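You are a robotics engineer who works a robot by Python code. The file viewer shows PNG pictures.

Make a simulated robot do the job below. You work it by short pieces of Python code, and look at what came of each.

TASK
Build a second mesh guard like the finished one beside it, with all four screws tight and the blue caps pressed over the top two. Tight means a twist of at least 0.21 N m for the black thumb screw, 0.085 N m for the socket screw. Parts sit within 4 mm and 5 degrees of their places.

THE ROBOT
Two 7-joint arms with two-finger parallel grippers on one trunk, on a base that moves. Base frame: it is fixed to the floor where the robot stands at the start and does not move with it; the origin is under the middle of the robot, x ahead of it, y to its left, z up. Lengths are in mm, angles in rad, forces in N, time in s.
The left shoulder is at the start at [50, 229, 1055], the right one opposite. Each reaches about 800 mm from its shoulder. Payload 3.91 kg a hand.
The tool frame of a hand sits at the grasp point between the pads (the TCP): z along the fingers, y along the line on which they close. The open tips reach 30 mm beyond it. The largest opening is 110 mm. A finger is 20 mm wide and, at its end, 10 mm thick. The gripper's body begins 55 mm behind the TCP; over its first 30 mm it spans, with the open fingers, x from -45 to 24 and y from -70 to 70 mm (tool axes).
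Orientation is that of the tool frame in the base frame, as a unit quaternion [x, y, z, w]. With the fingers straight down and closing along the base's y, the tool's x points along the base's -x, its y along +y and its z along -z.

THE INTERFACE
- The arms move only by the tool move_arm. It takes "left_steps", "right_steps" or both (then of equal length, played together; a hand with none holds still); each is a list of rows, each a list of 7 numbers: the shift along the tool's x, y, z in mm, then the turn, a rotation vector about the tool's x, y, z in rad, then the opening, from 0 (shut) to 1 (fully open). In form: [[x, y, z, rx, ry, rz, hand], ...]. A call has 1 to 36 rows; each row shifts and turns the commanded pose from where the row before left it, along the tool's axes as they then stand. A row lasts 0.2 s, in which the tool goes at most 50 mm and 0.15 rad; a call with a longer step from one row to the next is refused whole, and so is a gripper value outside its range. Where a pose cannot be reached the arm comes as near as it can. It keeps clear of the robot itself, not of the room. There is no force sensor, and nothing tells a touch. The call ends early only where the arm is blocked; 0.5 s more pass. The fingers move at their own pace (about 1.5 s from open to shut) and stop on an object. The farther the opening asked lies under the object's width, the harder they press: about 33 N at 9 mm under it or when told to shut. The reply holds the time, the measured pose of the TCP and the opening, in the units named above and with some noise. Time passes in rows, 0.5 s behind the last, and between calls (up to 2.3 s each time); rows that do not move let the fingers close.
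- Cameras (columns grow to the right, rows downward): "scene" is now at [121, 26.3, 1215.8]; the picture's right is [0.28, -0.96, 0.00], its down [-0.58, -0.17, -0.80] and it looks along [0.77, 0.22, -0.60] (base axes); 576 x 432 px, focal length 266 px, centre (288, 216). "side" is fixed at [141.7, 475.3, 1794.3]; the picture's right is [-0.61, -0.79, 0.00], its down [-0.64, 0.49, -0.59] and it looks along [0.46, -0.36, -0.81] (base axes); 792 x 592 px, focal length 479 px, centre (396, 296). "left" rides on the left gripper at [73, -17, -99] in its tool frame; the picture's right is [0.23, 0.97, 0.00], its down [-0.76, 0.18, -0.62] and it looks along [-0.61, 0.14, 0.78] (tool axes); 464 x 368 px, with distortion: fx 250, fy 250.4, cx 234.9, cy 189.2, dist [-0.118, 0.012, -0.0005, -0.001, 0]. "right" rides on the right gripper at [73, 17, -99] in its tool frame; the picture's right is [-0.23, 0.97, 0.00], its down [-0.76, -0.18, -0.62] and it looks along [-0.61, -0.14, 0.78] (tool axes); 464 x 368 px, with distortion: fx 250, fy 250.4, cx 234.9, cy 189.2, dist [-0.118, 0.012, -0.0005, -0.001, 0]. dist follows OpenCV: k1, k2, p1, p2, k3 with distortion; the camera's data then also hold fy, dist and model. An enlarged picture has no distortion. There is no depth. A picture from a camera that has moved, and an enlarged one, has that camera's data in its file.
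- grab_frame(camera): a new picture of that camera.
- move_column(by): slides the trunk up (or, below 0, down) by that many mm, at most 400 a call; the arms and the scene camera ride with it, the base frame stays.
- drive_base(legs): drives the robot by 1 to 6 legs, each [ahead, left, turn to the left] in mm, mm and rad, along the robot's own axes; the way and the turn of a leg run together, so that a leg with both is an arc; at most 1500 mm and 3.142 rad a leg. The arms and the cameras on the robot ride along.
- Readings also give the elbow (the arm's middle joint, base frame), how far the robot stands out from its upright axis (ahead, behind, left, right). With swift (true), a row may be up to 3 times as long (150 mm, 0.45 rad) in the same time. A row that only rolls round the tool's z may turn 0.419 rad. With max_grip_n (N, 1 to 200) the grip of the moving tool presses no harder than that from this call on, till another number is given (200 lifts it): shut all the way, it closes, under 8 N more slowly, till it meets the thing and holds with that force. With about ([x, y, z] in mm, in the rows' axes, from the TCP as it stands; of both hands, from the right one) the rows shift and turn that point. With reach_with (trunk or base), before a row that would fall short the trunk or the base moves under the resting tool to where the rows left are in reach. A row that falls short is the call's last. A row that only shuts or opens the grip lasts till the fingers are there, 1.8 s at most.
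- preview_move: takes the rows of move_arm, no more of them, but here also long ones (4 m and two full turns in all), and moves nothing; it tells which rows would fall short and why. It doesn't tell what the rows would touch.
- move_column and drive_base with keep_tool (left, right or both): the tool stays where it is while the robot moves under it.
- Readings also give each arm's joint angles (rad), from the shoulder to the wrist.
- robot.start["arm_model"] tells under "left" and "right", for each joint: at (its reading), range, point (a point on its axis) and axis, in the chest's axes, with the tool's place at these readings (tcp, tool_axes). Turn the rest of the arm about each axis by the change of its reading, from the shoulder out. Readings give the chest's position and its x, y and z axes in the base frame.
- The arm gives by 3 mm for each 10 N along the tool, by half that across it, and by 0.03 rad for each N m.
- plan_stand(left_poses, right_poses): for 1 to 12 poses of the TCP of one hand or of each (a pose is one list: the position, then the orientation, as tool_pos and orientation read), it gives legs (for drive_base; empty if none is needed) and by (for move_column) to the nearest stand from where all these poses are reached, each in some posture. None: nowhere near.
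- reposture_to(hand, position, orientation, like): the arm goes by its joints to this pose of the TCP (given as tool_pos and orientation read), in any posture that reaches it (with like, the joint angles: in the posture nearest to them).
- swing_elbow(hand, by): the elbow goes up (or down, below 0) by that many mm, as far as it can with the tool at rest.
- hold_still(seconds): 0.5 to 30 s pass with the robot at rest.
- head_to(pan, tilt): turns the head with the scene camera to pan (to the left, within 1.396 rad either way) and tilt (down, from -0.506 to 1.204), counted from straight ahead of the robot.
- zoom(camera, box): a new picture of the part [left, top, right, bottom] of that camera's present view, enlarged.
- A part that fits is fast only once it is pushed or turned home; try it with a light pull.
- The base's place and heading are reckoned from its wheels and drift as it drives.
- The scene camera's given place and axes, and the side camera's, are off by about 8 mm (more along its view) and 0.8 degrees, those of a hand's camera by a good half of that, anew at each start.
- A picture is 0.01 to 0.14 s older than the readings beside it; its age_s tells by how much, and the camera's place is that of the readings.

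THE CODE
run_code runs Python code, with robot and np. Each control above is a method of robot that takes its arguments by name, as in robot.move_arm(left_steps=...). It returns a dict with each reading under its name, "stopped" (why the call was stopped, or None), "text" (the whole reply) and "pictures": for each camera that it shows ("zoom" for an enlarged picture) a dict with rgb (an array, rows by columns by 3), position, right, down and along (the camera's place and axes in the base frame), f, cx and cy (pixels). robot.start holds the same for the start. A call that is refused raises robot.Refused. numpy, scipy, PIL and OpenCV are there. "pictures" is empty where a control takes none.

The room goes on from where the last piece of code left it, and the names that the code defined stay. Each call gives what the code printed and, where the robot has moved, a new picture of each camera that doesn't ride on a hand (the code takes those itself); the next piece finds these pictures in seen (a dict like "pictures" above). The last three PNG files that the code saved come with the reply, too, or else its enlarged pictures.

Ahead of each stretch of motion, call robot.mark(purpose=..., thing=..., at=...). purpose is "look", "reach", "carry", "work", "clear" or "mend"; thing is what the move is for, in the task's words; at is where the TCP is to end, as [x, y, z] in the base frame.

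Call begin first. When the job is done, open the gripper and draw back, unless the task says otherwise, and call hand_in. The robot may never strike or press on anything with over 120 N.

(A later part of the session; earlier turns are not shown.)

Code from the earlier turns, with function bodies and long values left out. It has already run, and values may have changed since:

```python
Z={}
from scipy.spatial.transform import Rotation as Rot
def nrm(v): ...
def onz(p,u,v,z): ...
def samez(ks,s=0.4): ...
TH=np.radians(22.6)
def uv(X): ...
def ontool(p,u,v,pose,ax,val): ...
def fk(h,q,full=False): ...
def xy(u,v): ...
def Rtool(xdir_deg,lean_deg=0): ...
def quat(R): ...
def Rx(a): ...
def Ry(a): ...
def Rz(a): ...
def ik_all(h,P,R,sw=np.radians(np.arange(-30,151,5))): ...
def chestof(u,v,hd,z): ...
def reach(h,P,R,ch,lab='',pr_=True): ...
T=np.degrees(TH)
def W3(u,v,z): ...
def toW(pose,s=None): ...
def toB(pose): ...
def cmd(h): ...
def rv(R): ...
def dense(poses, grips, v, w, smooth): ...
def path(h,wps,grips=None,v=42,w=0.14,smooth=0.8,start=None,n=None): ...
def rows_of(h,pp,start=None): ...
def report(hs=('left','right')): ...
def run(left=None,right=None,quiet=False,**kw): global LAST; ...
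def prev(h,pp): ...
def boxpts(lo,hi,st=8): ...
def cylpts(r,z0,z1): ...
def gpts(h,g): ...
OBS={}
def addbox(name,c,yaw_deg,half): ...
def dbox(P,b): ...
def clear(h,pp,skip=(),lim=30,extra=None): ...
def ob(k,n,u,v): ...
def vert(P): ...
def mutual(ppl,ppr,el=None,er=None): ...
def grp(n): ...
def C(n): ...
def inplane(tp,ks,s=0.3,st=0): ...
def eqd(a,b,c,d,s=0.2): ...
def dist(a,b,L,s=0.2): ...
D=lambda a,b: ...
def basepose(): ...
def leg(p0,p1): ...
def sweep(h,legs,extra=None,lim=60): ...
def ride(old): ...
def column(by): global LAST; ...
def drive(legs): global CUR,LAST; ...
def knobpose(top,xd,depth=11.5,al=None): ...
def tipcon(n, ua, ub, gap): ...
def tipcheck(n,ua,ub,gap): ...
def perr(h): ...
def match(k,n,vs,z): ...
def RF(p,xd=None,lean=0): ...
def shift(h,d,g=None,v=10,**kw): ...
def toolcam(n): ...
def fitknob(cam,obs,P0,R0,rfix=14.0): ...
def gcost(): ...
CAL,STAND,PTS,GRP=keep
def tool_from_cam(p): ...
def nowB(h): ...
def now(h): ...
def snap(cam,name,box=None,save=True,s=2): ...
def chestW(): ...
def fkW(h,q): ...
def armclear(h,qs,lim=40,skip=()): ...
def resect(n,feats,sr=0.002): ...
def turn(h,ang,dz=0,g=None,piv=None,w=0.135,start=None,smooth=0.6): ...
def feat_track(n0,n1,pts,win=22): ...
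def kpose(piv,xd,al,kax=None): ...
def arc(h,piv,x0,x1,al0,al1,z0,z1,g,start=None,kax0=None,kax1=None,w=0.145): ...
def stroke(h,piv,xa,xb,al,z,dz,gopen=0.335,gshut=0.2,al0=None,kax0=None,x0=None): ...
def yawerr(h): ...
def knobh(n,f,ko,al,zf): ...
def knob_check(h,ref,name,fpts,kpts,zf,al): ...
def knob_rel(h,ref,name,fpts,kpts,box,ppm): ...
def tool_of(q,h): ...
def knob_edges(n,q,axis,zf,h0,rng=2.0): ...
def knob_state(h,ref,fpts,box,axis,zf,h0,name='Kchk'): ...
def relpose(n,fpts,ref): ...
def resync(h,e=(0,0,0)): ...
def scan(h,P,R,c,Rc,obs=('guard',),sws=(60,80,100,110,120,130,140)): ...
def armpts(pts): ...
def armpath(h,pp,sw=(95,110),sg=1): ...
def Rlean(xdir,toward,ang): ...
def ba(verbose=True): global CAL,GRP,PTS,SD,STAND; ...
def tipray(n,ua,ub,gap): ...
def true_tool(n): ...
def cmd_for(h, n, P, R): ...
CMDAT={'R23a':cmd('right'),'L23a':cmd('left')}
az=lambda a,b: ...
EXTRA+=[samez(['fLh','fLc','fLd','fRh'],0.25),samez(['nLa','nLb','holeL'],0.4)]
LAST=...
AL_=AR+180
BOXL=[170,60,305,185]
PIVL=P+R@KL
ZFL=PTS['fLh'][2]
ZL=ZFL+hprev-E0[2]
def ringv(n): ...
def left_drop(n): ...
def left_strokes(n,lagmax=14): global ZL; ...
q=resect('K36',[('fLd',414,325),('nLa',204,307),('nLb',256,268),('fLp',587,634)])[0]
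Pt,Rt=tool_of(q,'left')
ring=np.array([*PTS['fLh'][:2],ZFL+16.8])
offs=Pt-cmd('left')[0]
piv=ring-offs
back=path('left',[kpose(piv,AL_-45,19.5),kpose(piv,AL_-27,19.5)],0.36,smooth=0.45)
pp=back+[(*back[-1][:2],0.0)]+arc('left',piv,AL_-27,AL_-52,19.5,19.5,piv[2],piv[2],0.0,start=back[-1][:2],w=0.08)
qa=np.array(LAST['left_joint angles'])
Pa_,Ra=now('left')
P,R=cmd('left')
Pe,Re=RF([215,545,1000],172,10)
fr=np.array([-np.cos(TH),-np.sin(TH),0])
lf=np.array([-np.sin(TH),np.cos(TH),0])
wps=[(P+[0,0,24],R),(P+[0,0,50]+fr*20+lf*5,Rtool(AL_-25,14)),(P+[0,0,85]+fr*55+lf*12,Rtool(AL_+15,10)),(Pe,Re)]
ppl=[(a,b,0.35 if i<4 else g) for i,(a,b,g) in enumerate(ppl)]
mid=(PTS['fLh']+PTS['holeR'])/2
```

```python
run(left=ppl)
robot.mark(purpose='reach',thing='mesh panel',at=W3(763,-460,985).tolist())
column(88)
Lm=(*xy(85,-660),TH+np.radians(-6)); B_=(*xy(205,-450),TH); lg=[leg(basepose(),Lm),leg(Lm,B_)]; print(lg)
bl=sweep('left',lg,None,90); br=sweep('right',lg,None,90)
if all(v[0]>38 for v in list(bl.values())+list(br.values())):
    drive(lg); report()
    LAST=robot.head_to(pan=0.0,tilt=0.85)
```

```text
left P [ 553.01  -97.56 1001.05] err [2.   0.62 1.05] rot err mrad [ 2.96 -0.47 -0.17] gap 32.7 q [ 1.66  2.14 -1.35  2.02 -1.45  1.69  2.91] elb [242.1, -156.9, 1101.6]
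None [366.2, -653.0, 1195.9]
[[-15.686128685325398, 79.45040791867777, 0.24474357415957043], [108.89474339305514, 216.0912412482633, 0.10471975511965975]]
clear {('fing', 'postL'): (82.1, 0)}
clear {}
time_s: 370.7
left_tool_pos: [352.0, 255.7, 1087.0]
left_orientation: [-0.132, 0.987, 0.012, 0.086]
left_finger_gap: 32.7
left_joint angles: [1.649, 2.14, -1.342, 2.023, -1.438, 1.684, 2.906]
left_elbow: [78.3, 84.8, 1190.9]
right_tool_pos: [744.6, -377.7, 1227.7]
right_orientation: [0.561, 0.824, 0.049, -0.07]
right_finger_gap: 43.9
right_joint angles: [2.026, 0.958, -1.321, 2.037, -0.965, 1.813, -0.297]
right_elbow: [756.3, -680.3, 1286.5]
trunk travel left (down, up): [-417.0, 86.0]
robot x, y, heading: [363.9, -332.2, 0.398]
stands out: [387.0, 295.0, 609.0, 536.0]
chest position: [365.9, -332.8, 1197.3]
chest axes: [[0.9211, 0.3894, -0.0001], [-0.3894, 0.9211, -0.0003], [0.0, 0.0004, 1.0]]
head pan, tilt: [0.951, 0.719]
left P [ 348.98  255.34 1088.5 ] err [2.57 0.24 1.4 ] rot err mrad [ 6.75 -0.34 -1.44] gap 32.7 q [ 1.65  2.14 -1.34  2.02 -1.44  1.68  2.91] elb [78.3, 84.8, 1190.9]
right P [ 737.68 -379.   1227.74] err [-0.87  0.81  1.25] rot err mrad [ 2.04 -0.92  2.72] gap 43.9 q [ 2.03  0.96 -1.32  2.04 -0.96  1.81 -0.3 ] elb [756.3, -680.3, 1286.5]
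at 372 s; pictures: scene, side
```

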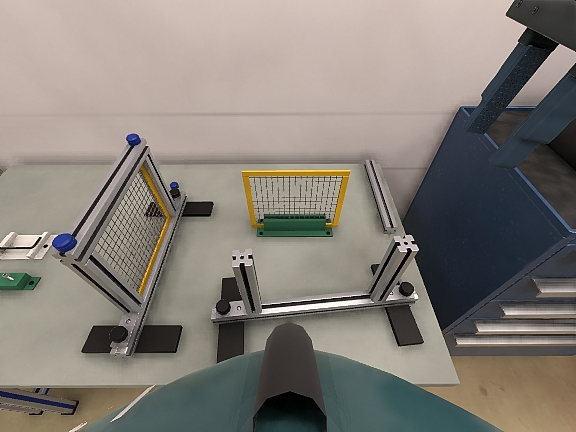

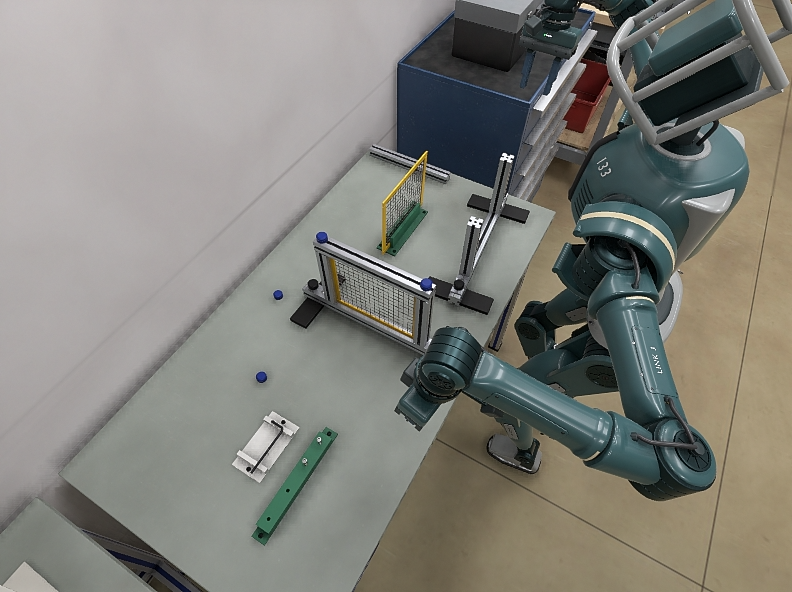

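```python
snap('scene','C40a',[200,240,296,325]); snap('scene','C40b',[350,225,446,310]); snap('side','S40',[435,140,567,239])
```

```text
at 372 s; pictures: C40a.png, C40b.png, S40.png
```

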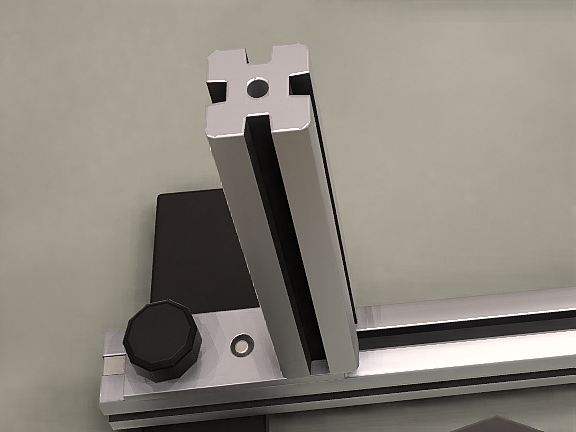

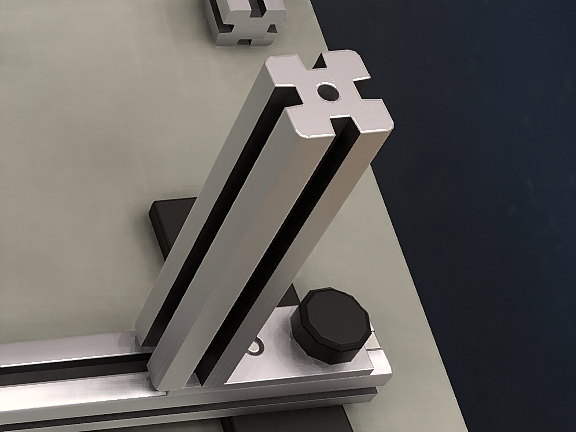

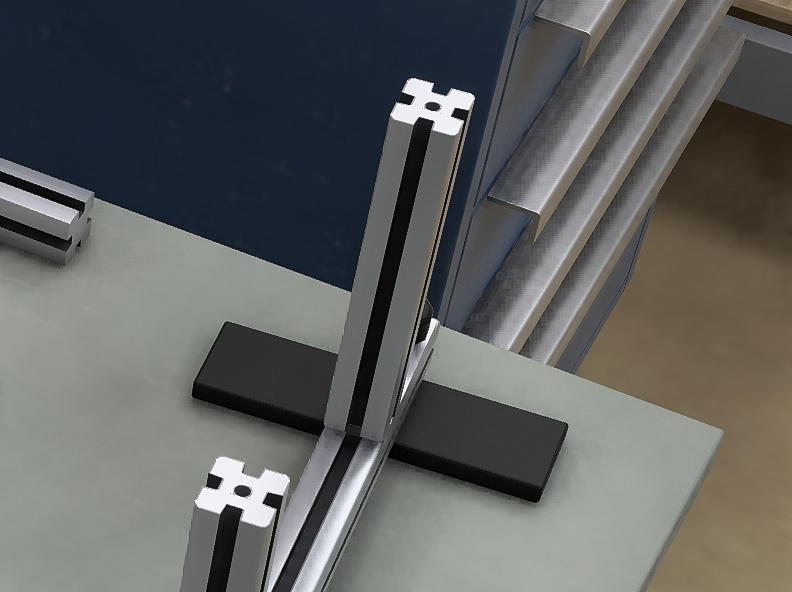

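```python
snap('scene','C40c',[235,155,400,250]); snap('scene','C40d',[40,225,170,365]); snap('side','S40b',[365,140,465,260])
```

```text
at 372 s; pictures: C40c.png, C40d.png, S40b.png
```

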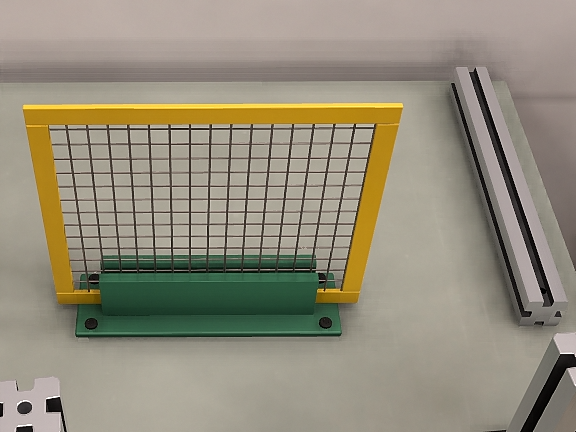

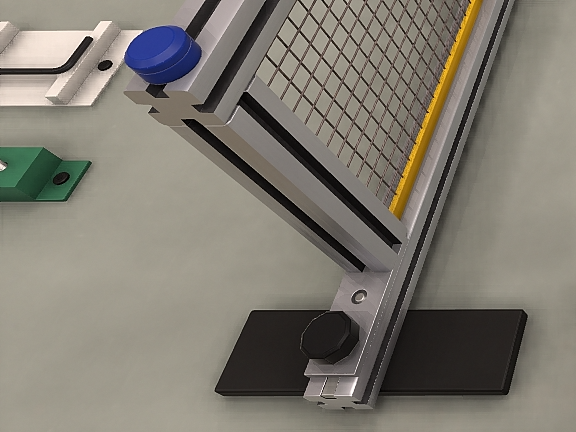

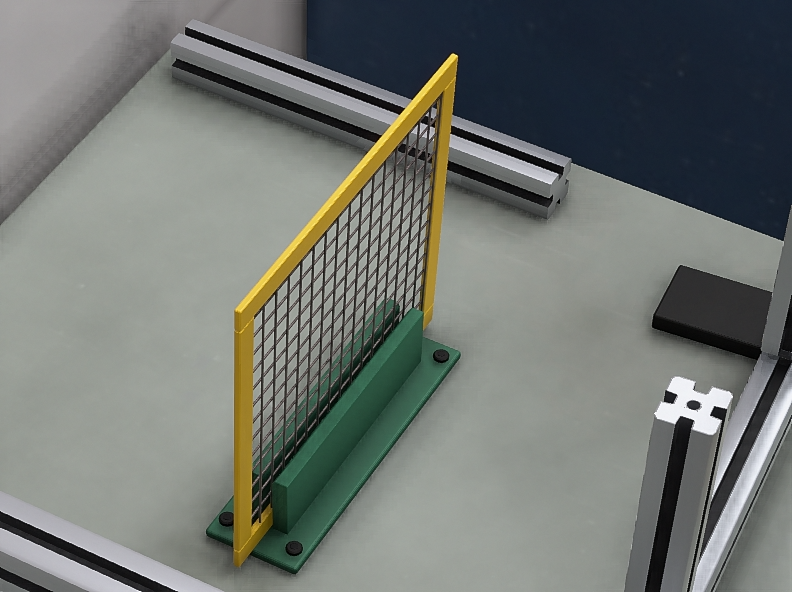

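```python
ob('TL','C40a',258,88); ob('TL','S40',243,491); ob('TL','S40b',693,405); ob('TL','C40c',24,408); ob('TR','C40b',328.5,92); ob('TR','S40',432.5,106)
for k,u,v in [('boltP',91,323),('boltP2',325,322),('trA',543,303),('trB',553,302)]: ob(k,'C40c',u,v)
for k,u,v in [('capNear',156,47),('gpin',359,298),('thNear',326,333),('boltG',60,178),('boltW',105,64.5),('gfc2',304,374)]: ob(k,'C40d',u,v)
ob('boltP','S40b',294,547); ob('boltP2','S40b',441,355)
# panel corners on its near face
ob('nTL','C40c',24,108); ob('nTL','S40b',243,315); ob('nTR','C40c',404,107); ob('nTR','S40b',459,57); ob('nBL','C40c',57,303); ob('nBL','S40b',241,567); ob('nBR','C40c',358,301)
ob('nTL','C10e',68,107); ob('nTR','C10e',496,106); ob('nBL','C10e',109,367); ob('nBR','C10e',426,365)
ob('fTL','S40b',234,312); ob('fTL','C40c',24,104)
EXTRA+=[samez(['TL','TR'],0.3),samez(['nTL','nTR','fTL'],0.3),samez(['nBL','nBR'],0.3),lambda P:[(P['TL'][2]-P['fLh'][2]-180)/0.6]]
ba()
for k in ['TL','TR','nTL','nTR','fTL','nBL','nBR','trA','trB','trH','fLh']: print(k,PTS[k],uv(PTS[k]),SD[k])
print('posts',D('TL','TR'),az(PTS['TR'],PTS['TL']),'panel',D('nTL','nTR'),D('nBL','nBR'),PTS['nTL'][2]-PTS['nBL'][2],'thick',D('nTL','fTL'),az(PTS['nTR'],PTS['nTL']))
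c=C('S40b'); print(onz(c,234,312,PTS['nTL'][2]),onz(c,243,315,PTS['nTL'][2]),onz(c,453,54,PTS['nTL'][2]),onz(c,459,57,PTS['nTL'][2]))
c=C('C40a'); z=PTS['TL'][2]; Rr=Rz(np.radians(az(PTS['TR'],PTS['TL']))); print('L groove',(np.array([onz(c,u,v,z) for u,v in[(309,72),(289,75),(290,95),(310,93)]])-PTS['TL'])@Rr)
c=C('C40b'); print('R groove',(np.array([onz(c,u,v,z) for u,v in[(274,86),(295,85),(304,104),(284,107)]])-PTS['TR'])@Rr)
```

```text
scene [ 0.45 -7.8   0.36] [-0.29 -0.04  0.3 ]
side [ 2.55 -5.98 -3.58] [-0.39  0.15  0.03]
left [ 1.18 -0.56  7.62] [-0.39  0.18  0.24]
right [ 1.59 -0.23  4.75] [ 0.05  0.36 -0.07]
stand 1 [-3.26 -3.94] -0.51
stand 2 [-6.35 -1.17] -0.38
stand 3 [-6.18 -1.41] -0.33
stand 4 [-4.18 -0.8 ] -0.53
rms 0.77 [('C40d', 'capNear', 2.9), ('L11a', 'pinR2', 2.4), ('d6', 'cap2', 2.1), ('l1', 'cap1', 2.1)]
TL [ 641.09 -142.76 1009.17] [ 537.   -378.16] [0.75 0.62 0.72]
TR [ 757.87 -362.74 1009.22] [ 560.27 -626.13] [1.07 0.84 0.81]
nTL [839.2 -29.9 982.7] [ 763.26 -350.1 ] [0.88 0.75 0.78]
nTR [ 926.1  -241.19  982.66] [ 762.29 -578.57] [1.13 0.83 0.8 ]
fTL [843.11 -27.7  982.65] [ 767.72 -349.58] [0.92 0.81 0.81]
nBL [843.39 -27.44 788.11] [ 768.08 -349.45] [0.99 0.81 1.21]
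nBR [ 931.66 -239.16  788.08] [ 768.21 -578.83] [1.44 0.91 1.28]
trA [ 963.34 -366.61  810.53] [ 748.48 -708.66] [1.02 0.89 0.92]
trB [ 966.41 -373.69  810.55] [ 748.59 -716.38] [1.03 0.9  0.92]
trH [ 978.83 -365.07  804.79] [ 763.38 -713.2 ] [1.03 0.94 1.04]
fLh [613.03 -92.17 828.78] [ 530.54 -320.67] [0.63 0.59 0.61]
posts 249.06 -62.037636240379996 panel 228.47 229.38 194.59216178032943 thick 4.49 -67.64361899530084
[842.4  -27.31 982.7 ] [838.01 -29.57 982.7 ] [ 929.78 -240.26  982.7 ] [ 925.85 -241.21  982.7 ]
L groove [[14.81  4.06 -0.  ]
 [ 9.    3.62  0.  ]
 [ 9.27 -3.21  0.  ]
 [15.01 -3.12  0.  ]]
R groove [[-15.49   3.83  -0.05]
 [ -9.06   3.54  -0.05]
 [ -8.97  -3.43  -0.05]
 [-15.3   -3.87  -0.05]]
at 372 s; pictures: none, as the robot has not moved
```

```python
AS=az(PTS['TR'],PTS['TL'])
OBS['postL'][0][:]=PTS['TL']-[0,0,93]; OBS['postR'][0][:]=PTS['TR']-[0,0,93]
ex=nrm((PTS['nTL']-PTS['nTR']+PTS['nBL']-PTS['nBR'])*[1,1,0]); ez=nrm((PTS['nTL']+PTS['nTR']-PTS['nBL']-PTS['nBR'])); ez=nrm(ez-ex*(ez@ex)); ey=np.cross(ez,ex)
RP=np.array([ex,ey,ez]).T; PTOP=(PTS['nTL']+PTS['nTR'])/2-ey*2.4; print(RP,PTOP,uv(PTOP))
Rg=RP@Rtool(0,-25); GP=PTOP-ez*12-Rg[:,2]*14; preP=GP+ez*48
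P,R=cmd('right'); ppr=path('right',[(preP+[0,0,60]+0.15*(P-preP)*[1,1,0],Rg),(preP-perr('right'),Rg)],0.33,v=[42,25]); print(len(ppr))
b=clear('right',ppr,lim=30); r=prev('right',ppr); armpath('right',ppr)
if 'every row' in r['text']:
    robot.mark(purpose='reach',thing='mesh panel',at=preP.tolist())
    run(right=ppr); snap('right','R41'); snap('scene','C41',[235,120,375,240])
```

```text
[[-0.38 -0.92 -0.03]
 [ 0.92 -0.38 -0.01]
 [ 0.   -0.03  1.  ]] [ 884.86 -134.63  982.75] [ 765.18 -464.34]
14
clear {('fing', 'panel'): (16.7, 13)}
every row is in reach
arm clear {}
right P [ 884.59 -140.   1030.84] err [-2.08  1.25  0.66] rot err mrad [-1.59 -1.73  1.97] gap 37.1 q [ 1.54  0.37 -1.5   1.25 -1.35  1.28 -0.73] elb [810.5, -491.9, 1190.6]
at 376 s; pictures: scene, side, R41.png, C41.png
```

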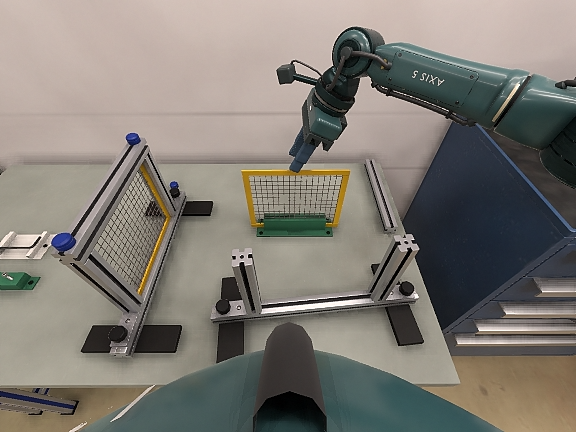

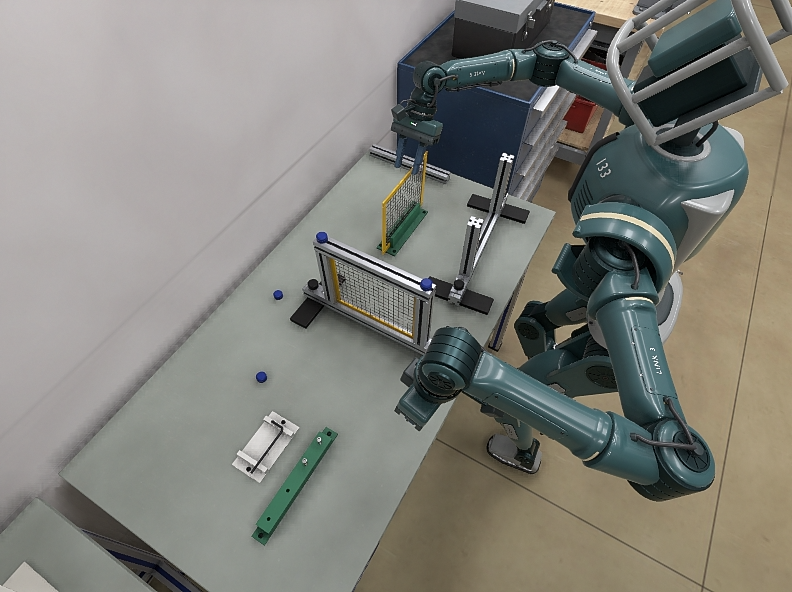

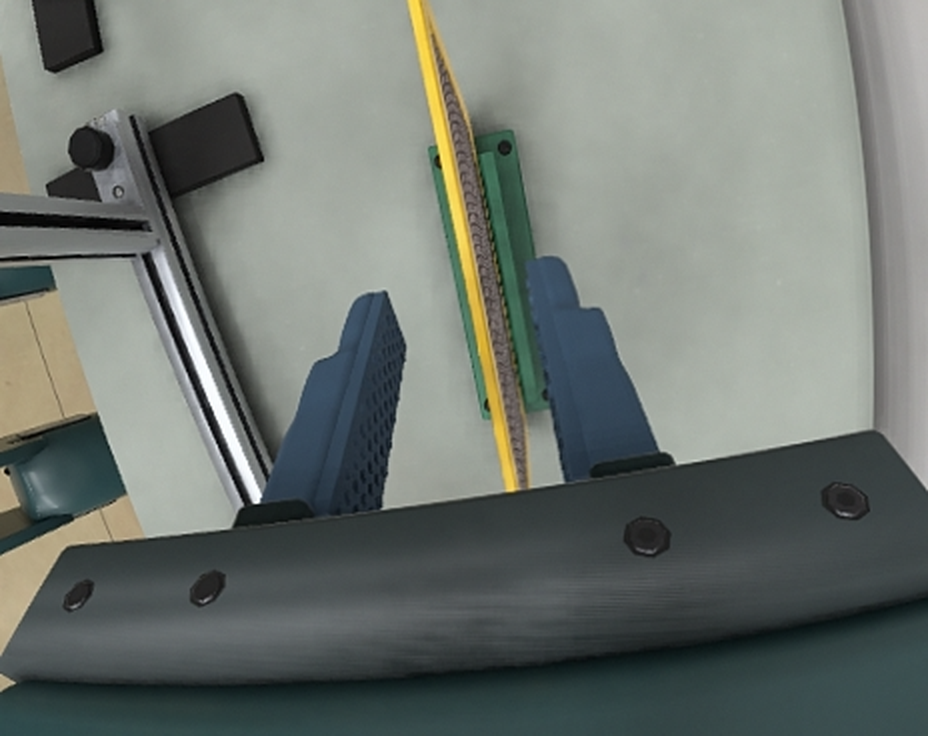

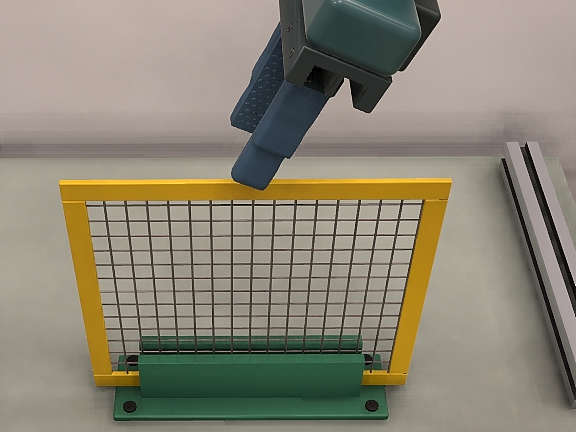

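```python
import inspect
report()
print(GP,preP,Rg,PTOP)
```

```text
left P [ 352.83  257.05 1088.7 ] err [2.56 0.24 1.6 ] rot err mrad [ 6.85 -0.28 -1.37] gap 32.7 q [ 1.65  2.14 -1.33  2.02 -1.44  1.69  2.91] elb [78.9, 90.5, 1187.6]
right P [ 884.59 -140.   1030.84] err [-2.08  1.25  0.66] rot err mrad [-1.59 -1.73  1.97] gap 37.1 q [ 1.54  0.37 -1.5   1.25 -1.35  1.28 -0.73] elb [810.5, -491.9, 1190.6]
[ 887.11 -140.1   983.44] [ 885.89 -140.61 1031.42] [[-0.36  0.92 -0.14]
 [ 0.83  0.38  0.4 ]
 [ 0.42  0.03 -0.91]] [ 884.86 -134.63  982.75]
at 376 s; pictures: none, as the robot has not moved
```

```python
p=snap('right','R42'); CMDAT['R42']=cmd('right')
p=snap('right','R42z',[140,60,340,260])
print(Z['R42z']['rgb'].shape)
p=snap('scene','C42')
```

```text
(374, 464, 3)
at 376 s; pictures: R42.png, R42z.png, C42.png
```

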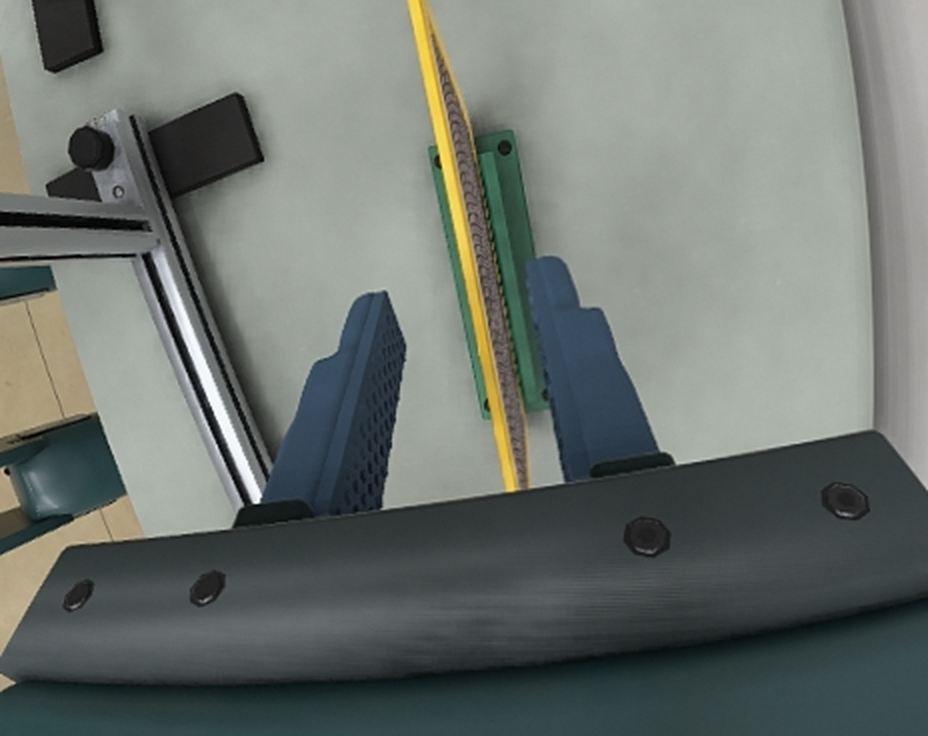

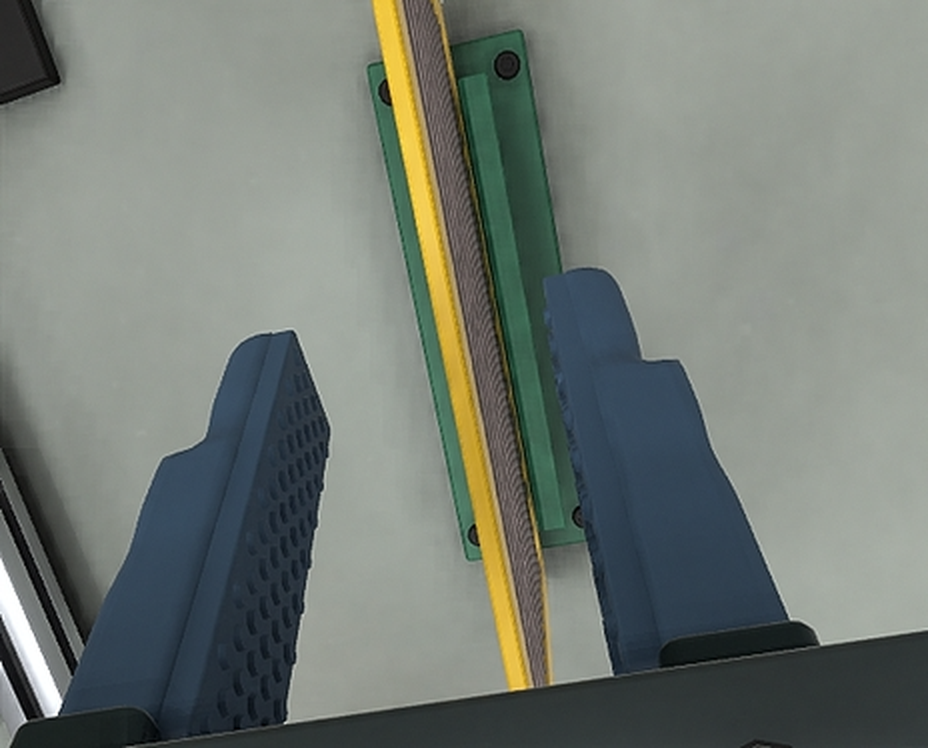

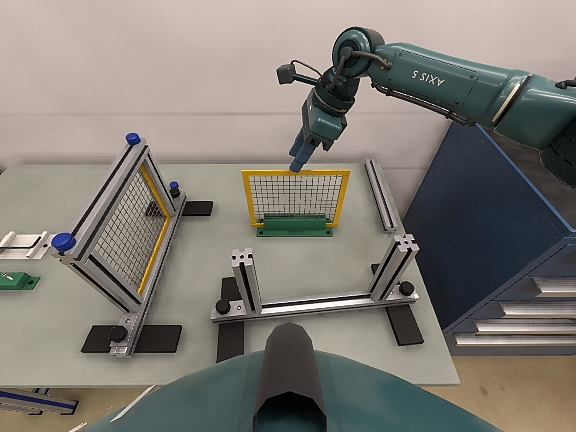

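```python
c=C('R42z'); Pt,Rt=true_tool('R42z')
print('true tool',Pt, 'now',now('right')[0],'cmd',cmd('right')[0])
img=Z['R42z']['rgb'].astype(float)
for row in [5,60,120,180,240,300,340]:
    r=img[row]; y=(r[:,0]>215)&(r[:,1]>170)&(r[:,2]<110)
    idx=np.where(y)[0]
    if len(idx)==0: print(row,'none'); continue
    # first run
    e=idx[0]
    while e+1 in idx: e+=1
    a=onz(c,idx[0]-0.5,row,982.75); b=onz(c,e+0.5,row,982.75)
    print(row,idx[0],e,'tool',Rt.T@(a-Pt),Rt.T@(b-Pt),'mid world',(a+b)/2, 'off plane', ((a+b)/2-PTOP)@Rg[:,1])
```

```text
true tool [ 884.59 -140.   1030.84] now [ 884.59 -140.   1030.84] cmd [ 886.67 -141.25 1030.18]
5 187 196 tool [42.42  0.25 72.71] [41.71  3.56 72.48] mid world [861.2  -75.32 982.75] off plane 0.8282242458575081
60 198 207 tool [26.33  0.14 65.24] [25.62  3.54 65.02] mid world [867.96 -91.72 982.75] off plane 0.7989586065886066
120 210 218 tool [ 7.77  0.01 56.64] [ 7.14  3.16 56.44] mid world [ 875.58 -110.67  982.75] off plane 0.5904864372648079
180 229 229 tool [-12.4    2.4   47.35] [-12.47   2.76  47.33] mid world [ 884.93 -130.51  982.75] off plane 1.6317259210959245
240 none
300 247 253 tool [-55.18  -0.03  27.44] [-55.66   2.66  27.31] mid world [ 901.97 -174.75  982.75] off plane 0.45963118333796255
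340 255 261 tool [-70.85  -0.12  20.17] [-71.32   2.62  20.04] mid world [ 908.55 -190.72  982.75] off plane 0.42692571871276824
at 376 s; pictures: none, as the robot has not moved
```

```python
e=now('right')[0]-cmd('right')[0]
tgt=GP+Rg[:,1]*0.3
robot.mark(purpose='reach',thing='mesh panel',at=[float(x) for x in tgt])
run(right=path('right',[(tgt-e,Rg)],0.25,v=16))
p=snap('right','R43'); CMDAT['R43']=cmd('right')
p=snap('right','R43z',[140,60,340,260])
c=C('R43z'); Pt,Rt=true_tool('R43z')
img=Z['R43z']['rgb'].astype(float)
for row in [5,60,120,180,240,300,340]:
    r=img[row]; y=(r[:,0]>215)&(r[:,1]>170)&(r[:,2]<110)
    idx=np.where(y)[0]
    if len(idx)==0: print(row,'none'); continue
    e_=idx[0]
    while e_+1 in idx: e_+=1
    a=onz(c,idx[0]-0.5,row,982.75); b=onz(c,e_+0.5,row,982.75)
    print(row,idx[0],e_,'tool',Rt.T@(a-Pt),Rt.T@(b-Pt),'mid world',(a+b)/2)
```

```text
right P [ 888.69 -141.41  982.44] err [-0.77 -0.17 -0.35] rot err mrad [-1.33 -0.44  0.97] gap 27.8 q [ 1.47  0.36 -1.52  1.23 -1.39  1.21 -0.77] elb [807.5, -494.9, 1165.5]
5 160 169 tool [51.89 -0.89 23.74] [51.38  1.47 23.57] mid world [867.17 -88.85 982.75]
60 170 180 tool [40.58 -1.37 18.47] [40.02  1.29 18.29] mid world [ 871.66 -100.52  982.75]
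120 184 193 tool [27.38 -1.16 12.34] [26.88  1.33 12.18] mid world [ 877.34 -113.88  982.75]
180 197 197 tool [13.44 -1.19  5.86] [13.39 -0.94  5.85] mid world [ 882.09 -128.31  982.75]
240 none
300 none
340 none
at 378 s; pictures: scene, side, R43.png, R43z.png
```

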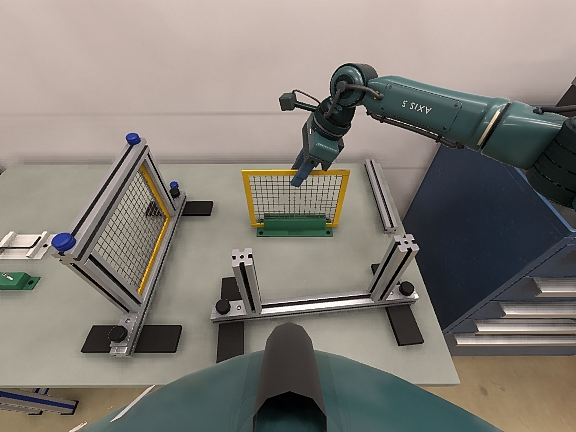

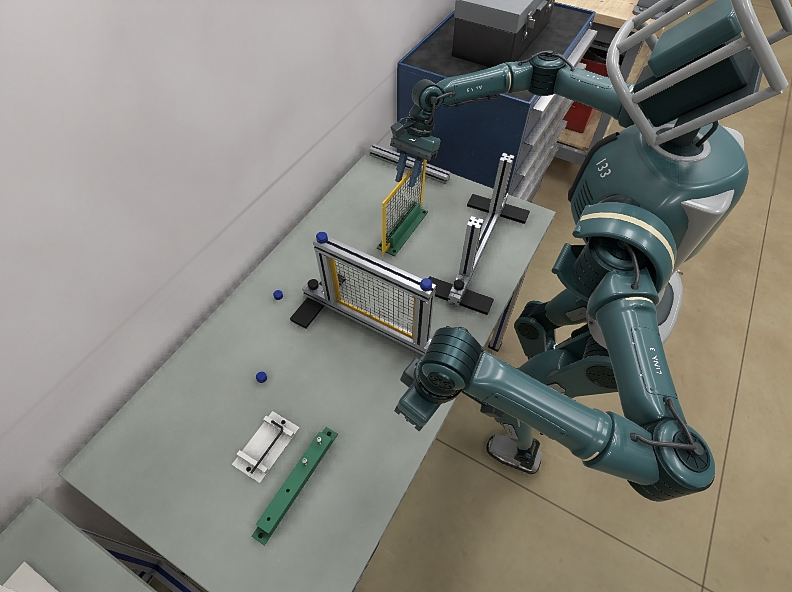

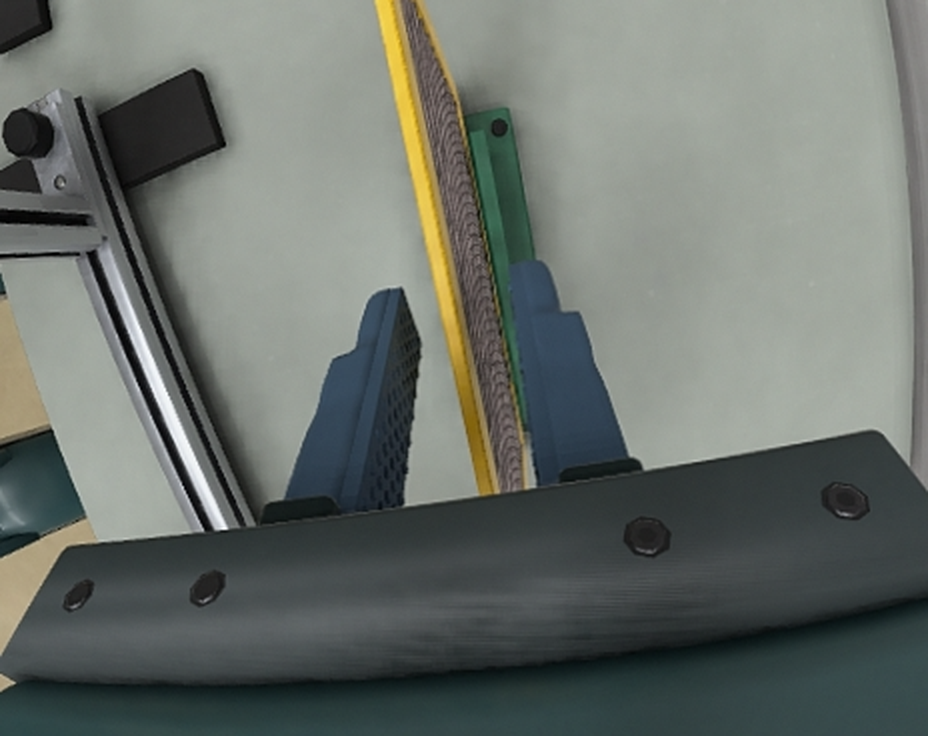

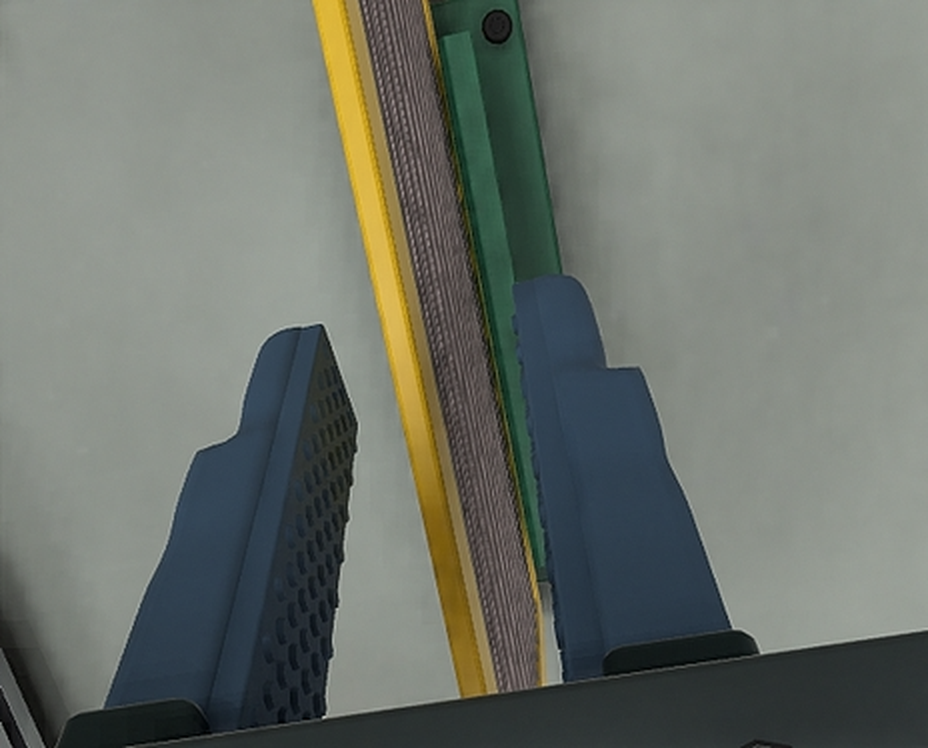

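```python
P,R=cmd('right')
run(right=[(P,R,0.0)],max_grip_n=200)
p=snap('right','R44'); CMDAT['R44']=cmd('right')
p=snap('right','R44z',[140,60,340,260])
p=snap('scene','C44z',[225,110,385,250])
```

```text
right P [ 888.65 -141.49  982.43] err [-0.82 -0.25 -0.35] rot err mrad [-1.19 -0.2   0.41] gap 3.7 q [ 1.47  0.36 -1.52  1.23 -1.39  1.21 -0.77] elb [808.7, -491.9, 1162.3]
at 379 s; pictures: scene, side, R44.png, R44z.png, C44z.png
```

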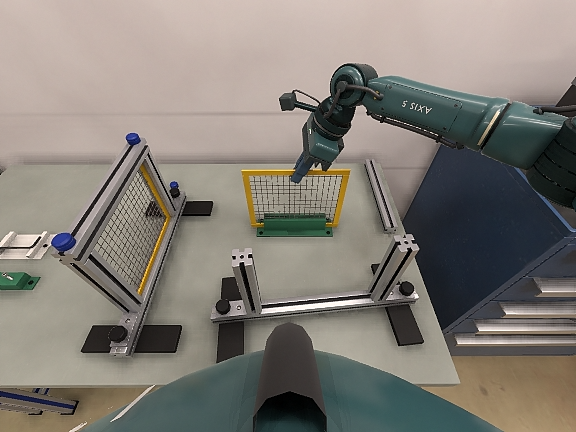

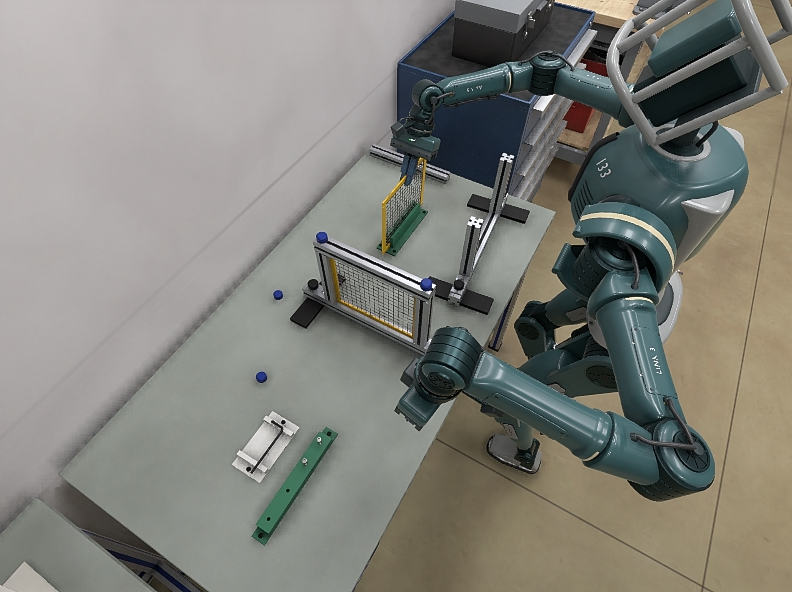

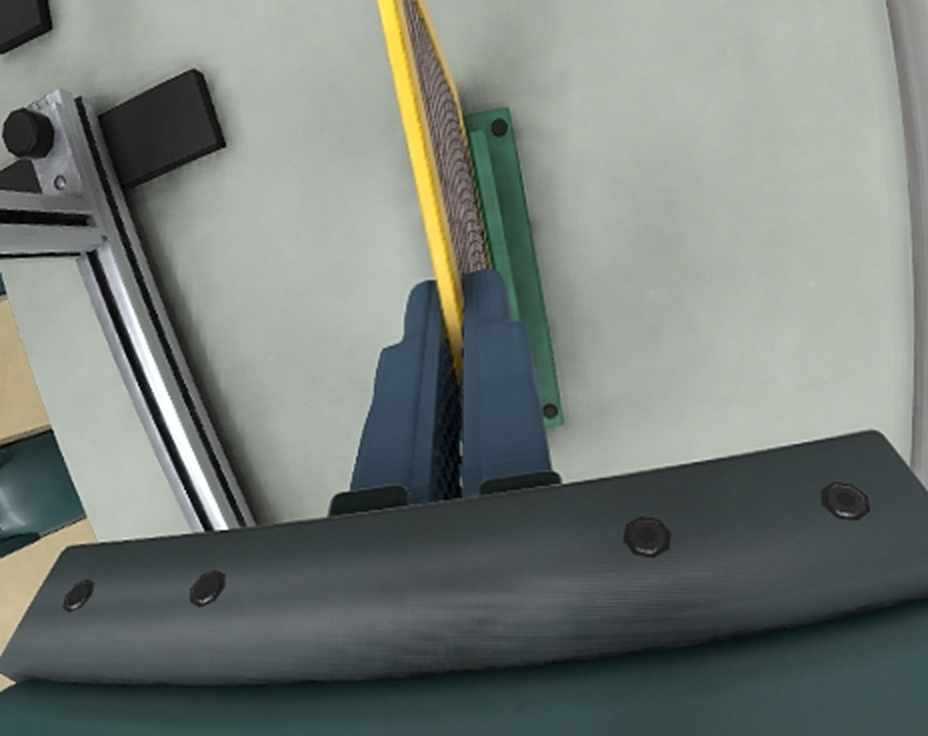

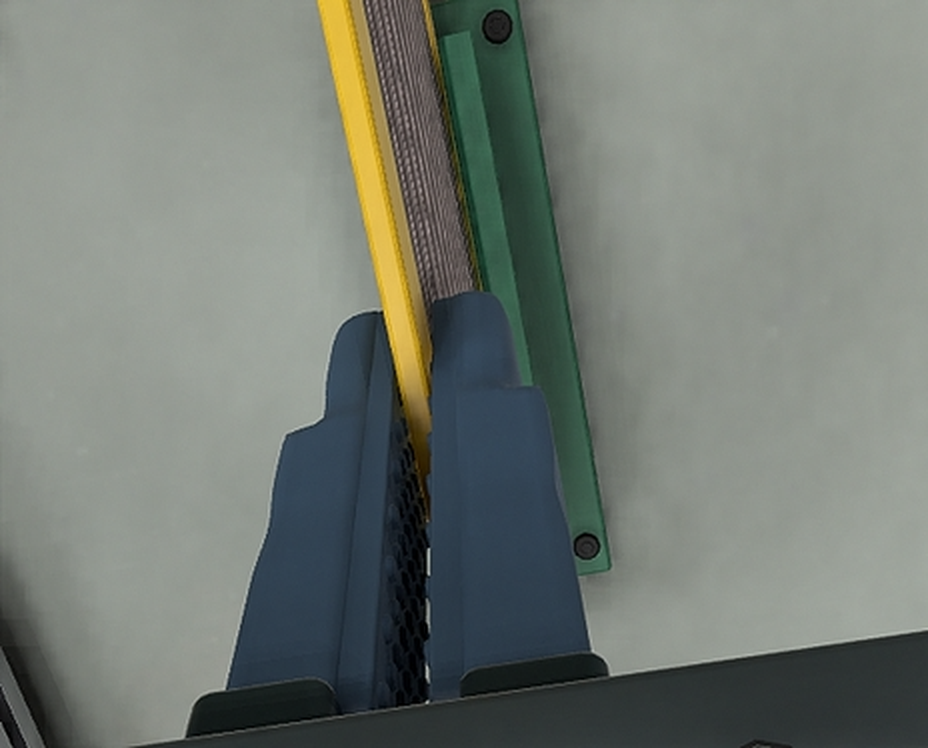

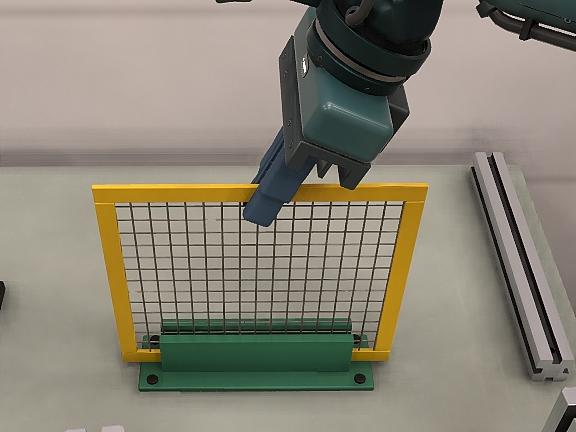

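```python
Pt,Rt=true_tool('R44'); Pc,Rc=cmd('right')
pan_t=Rt.T@(PTOP-Pt); print('panel top centre in tool',pan_t)
print('RP',RP)
TL_=np.array([641.1,-142.8,1009.2]);TR_=np.array([757.9,-362.7,1009.2])
print([ (k,np.round(PTS[k],1)) for k in PTS])
SC=(TL_+TR_)/2
Rs=Rtool(AS+180,-25)
pan_t[1]=0.35
def tcp_for_top(X,R=Rs): return np.array(X,float)-R@pan_t
hov=tcp_for_top(SC+[0,0,195+12])
upv=RP[:,2]; print('up',upv)
from scipy.spatial.transform import Slerp
def Rmix(A,B,t): return Slerp([0,1],Rot.from_matrix([A,B]))(t).as_matrix()
W1=Pc+upv*48
def mixp(t,z): 
    X=W1+(hov-W1)*t; X[2]=z; return X
wps=[(W1,Rc),(mixp(0.3,1160),Rmix(Rc,Rs,0.5)),(mixp(0.75,hov[2]+12),Rs),(hov,Rs)]
pp=path('right',wps,0.0,v=32)
print(len(pp),hov)
print(prev('right',pp))
print(armpath('right',pp))
```

```text
panel top centre in tool [ 7.2  -0.86  2.98]
RP [[-0.38 -0.92 -0.03]
 [ 0.92 -0.38 -0.01]
 [ 0.   -0.03  1.  ]]
[('capNear', array([ 552.7,   78.5, 1052.2])), ('capFar', array([ 783.2,  173.5, 1052.4])), ('cap1', array([720.8, 417.8, 793. ])), ('sock1', array([500.4, 393.2, 825.4])), ('sock2', array([481.4, 439.7, 825.2])), ('th1', array([459.3, 495.7, 822.9])), ('th2', array([436.4, 551.1, 823. ])), ('boltG', array([512.1, 365.5, 787.2])), ('boltW', array([595.8, 431.4, 785.9])), ('wA', array([633. , 437.4, 782.8])), ('wB', array([565.2, 409.2, 782.6])), ('wC', array([513.7, 533.8, 782.8])), ('gA', array([530.6, 362.7, 782.6])), ('gB', array([501.6, 350.6, 782.6])), ('gC', array([406.2, 581.4, 783.5])), ('panTL', array([839.6, -29.4, 982.8])), ('post2top', array([1009.4, -168.7,  966.8])), ('post1top', array([477.3, 192.3, 966.5])), ('post1hole', array([520.1, 231.3, 786.4])), ('post1cor', array([522.5, 253.4, 786.4])), ('pinR1', array([ 757.9, -361.2,  827.2])), ('pinR2', array([ 772.2,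 -387.6,  827.6])), ('holeR', array([ 785.1, -412.4,  822.5])), ('holeL', array([611.9, -90.8, 822.5])), ('pinL2', array([ 625. , -115.5,  827.4])), ('pinL1', array([ 639.5, -141.8,  827.3])), ('footA', array([ 847.5, -341.3,  792.2])), ('footB', array([ 871. , -384.5,  792.2])), ('footC', array([ 714.1, -469.1,  792. ])), ('footD', array([ 690.5, -426.6,  792.1])), ('footE', array([682.2, -34.2, 792.4])), ('footF', array([705.6, -77. , 792.1])), ('thNear', array([498.4,  56.4, 848.3])), ('boltP', array([835.5, -59.1, 790.2])), ('post1cor2', array([542.3, 231.4, 786.3])), ('post1hole2', array([499.4, 212.5, 786.4])), ('gpin', array([523.8,  66.9, 828.8])), ('gfc1', array([488.5,  36.1, 828.8])), ('gfc2', array([477. ,  63.6, 829. ])), ('h1a', array([360. ,  46.6, 901.6])), ('h1b', array([348.3,  72. , 901.7])), ('h1c', array([380.6,  37.6, 901. ])), ('h1d', array([353.7,  25.2, 901.7])), ('cap2', array([902. , 270.5, 793.3])), ('th2v0', array([445.2, 540.8, 822.6])), ('th2v1', array([437.3, 537.5, 822.6])), ('th2v2', array([429.1, 539.2, 822.4])), ('th2v3', array([423.4, 545.9, 822.5])), ('th2v4', array([422.8, 554.6, 822.5])), ('th2v7', array([443.5, 563. , 822.7])), ('th2v8', array([449.4, 556.5, 822.3])), ('th2v9', array([450. , 547.7, 822.5])), ('th1v8', array([471.9, 500.9, 822.7])), ('th1v7', array([466.2, 507.5, 822.7])), ('th1v6', array([457.9, 509.5, 822.5])), ('th1v5', array([449.9, 506.3, 822.6])), ('th1v4', array([445.6, 499. , 822.6])), ('th1v3', array([446.2, 490.4, 822.8])), ('boltP2', array([ 902.1, -221.2,  790.2])), ('panTR', array([ 927.4, -240.7,  982. ])), ('nutRa', array([ 800.8, -434. ,  822.1])), ('nutRb', array([ 794.4, -437.3,  822.2])), ('h2a', array([ 789.1, -411.1,  846.8])), ('h2c', array([ 809.8, -418.7,  847.1])), ('h2d', array([ 784.3, -432.8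,  846.3])), ('nutRi', array([ 729.2, -350.6,  851.9])), ('tipAR6a', array([461.5, 561.5, 855.8])), ('tipBR6a', array([423.6, 529.7, 855.9])), ('tipAL3b', array([482.4, 215.5, 927.7])), ('tipBL3b', array([503.8, 191.9, 927.7])), ('h3a', array([ 786. , -412.3,  828.7])), ('h3c', array([ 806.9, -419.9,  828.4])), ('h3d', array([ 781. , -433.9,  828.4])), ('fRh', array([ 785.8, -412.2,  828.5])), ('fRc', array([ 806.4, -420.1,  828.4])), ('fRd', array([ 780.5, -433.9,  828.4])), ('k14', array([ 787.4, -411.7,  868.6])), ('p2hole', array([1066.5, -158.4,  786.4])), ('p2c1', array([1080.4, -141.1,  786.3])), ('p2c2', array([1085.4, -170.2,  786.3])), ('trA', array([ 963.3, -366.6,  810.5])), ('trB', array([ 966.4, -373.7,  810.6])), ('trH', array([ 978.8, -365.1,  804.8])), ('th1v2', array([451.1, 483.6, 823.3])), ('th1v0', array([467.8, 484.9, 822.6])), ('th1v1', array([460.3, 482. , 822.1])), ('nutLa', array([596.2, -68.7, 822. ])), ('nutLb', array([602.8, -65.4, 822.1])), ('h4a', array([609.9, -89.9, 842.4])), ('h4b', array([ 623.3, -114.6,  842.1])), ('h4c', array([588.9, -82.1, 841.7])), ('h4d', array([614.8, -68.1, 841.7])), ('fLh', array([613. , -92.2, 828.8])), ('fLc', array([592.3, -84.4, 828.5])), ('fLd', array([618. , -70.5, 828.8])), ('fLp', array([ 625.9, -116.8,  828.2])), ('nLa', array([597.5, -70.1, 822.5])), ('nLb', array([603.8, -66.9, 822.5])), ('pRtop', array([ 758.1, -363. , 1008.9])), ('fRp', array([ 771.5, -389.8,  828.9])), ('TL', array([ 641.1, -142.8, 1009.2])), ('TR', array([ 757.9, -362.7, 1009.2])), ('nTL', array([839.2, -29.9, 982.7])), ('nTR', array([ 926.1, -241.2,  982.7])), ('nBL', array([843.4, -27.4, 788.1])), ('nBR', array([ 931.7, -239.2,  788.1])), ('fTL', array([843.1, -27.7, 982.7]))]
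up [-0.03 -0.01  1.  ]
16 [ 702.84 -259.79 1215.85]
every row is in reach
{'stopped': None, 'text': 'every row is in reach', 'every row is in reach': '', 'pictures': {}}
arm clear {}
{}
at 379 s; pictures: scene, side
```

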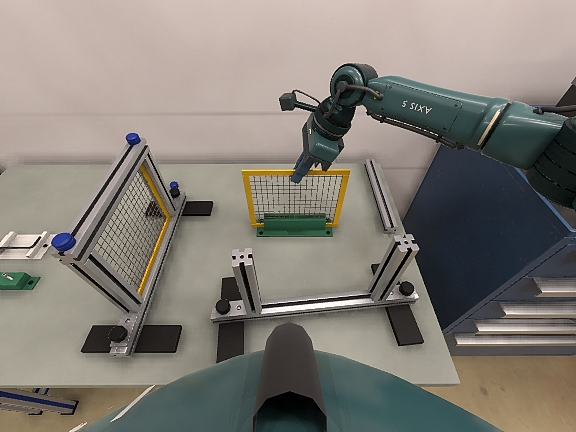

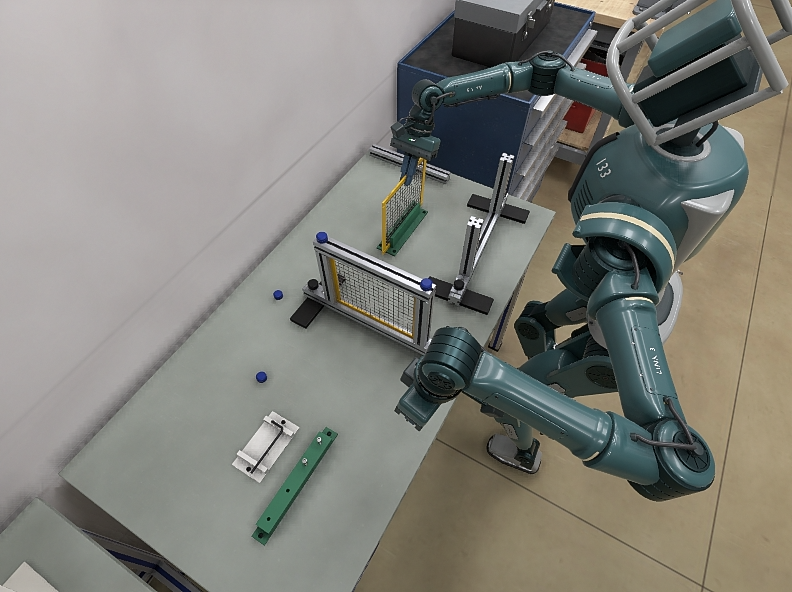

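```python
W1=Pc+upv*70
wps=[(W1,Rc),(mixp(0.3,1165),Rmix(Rc,Rs,0.5)),(mixp(0.75,hov[2]+12),Rs),(hov,Rs)]
pp=path('right',wps,0.0,v=30)
for P,R,g in pp[:5]: print(np.round(P-Pc,1), np.round(RP.T@(P-Pc),1))
robot.mark(purpose='carry',thing='mesh panel',at=[float(x) for x in hov])
run(right=pp)
p=snap('right','R45'); CMDAT['R45']=cmd('right')
p=snap('scene','C45z',[200,150,440,330])
p=snap('side','S45z',[420,110,560,250])
```

```text
[-0.  -0.   1.4] [-0.  -0.   1.4]
[-0.3 -0.1 10.5] [ 0.   0.  10.5]
[-0.9 -0.4 31.8] [-0.   0.1 31.8]
[-3.3 -1.8 58.6] [-0.4  2.2 58.7]
[-10.5  -6.3  85.1] [-1.8  9.8 85.4]
right P [ 702.08 -259.86 1216.95] err [-0.77 -0.07  1.1 ] rot err mrad [ 5.84 -1.11 -2.95] gap 3.7 q [ 1.88  0.71 -1.26  1.99 -1.01  1.5  -0.25] elb [788.8, -605.6, 1278.8]
at 383 s; pictures: scene, side, R45.png, C45z.png, S45z.png
```

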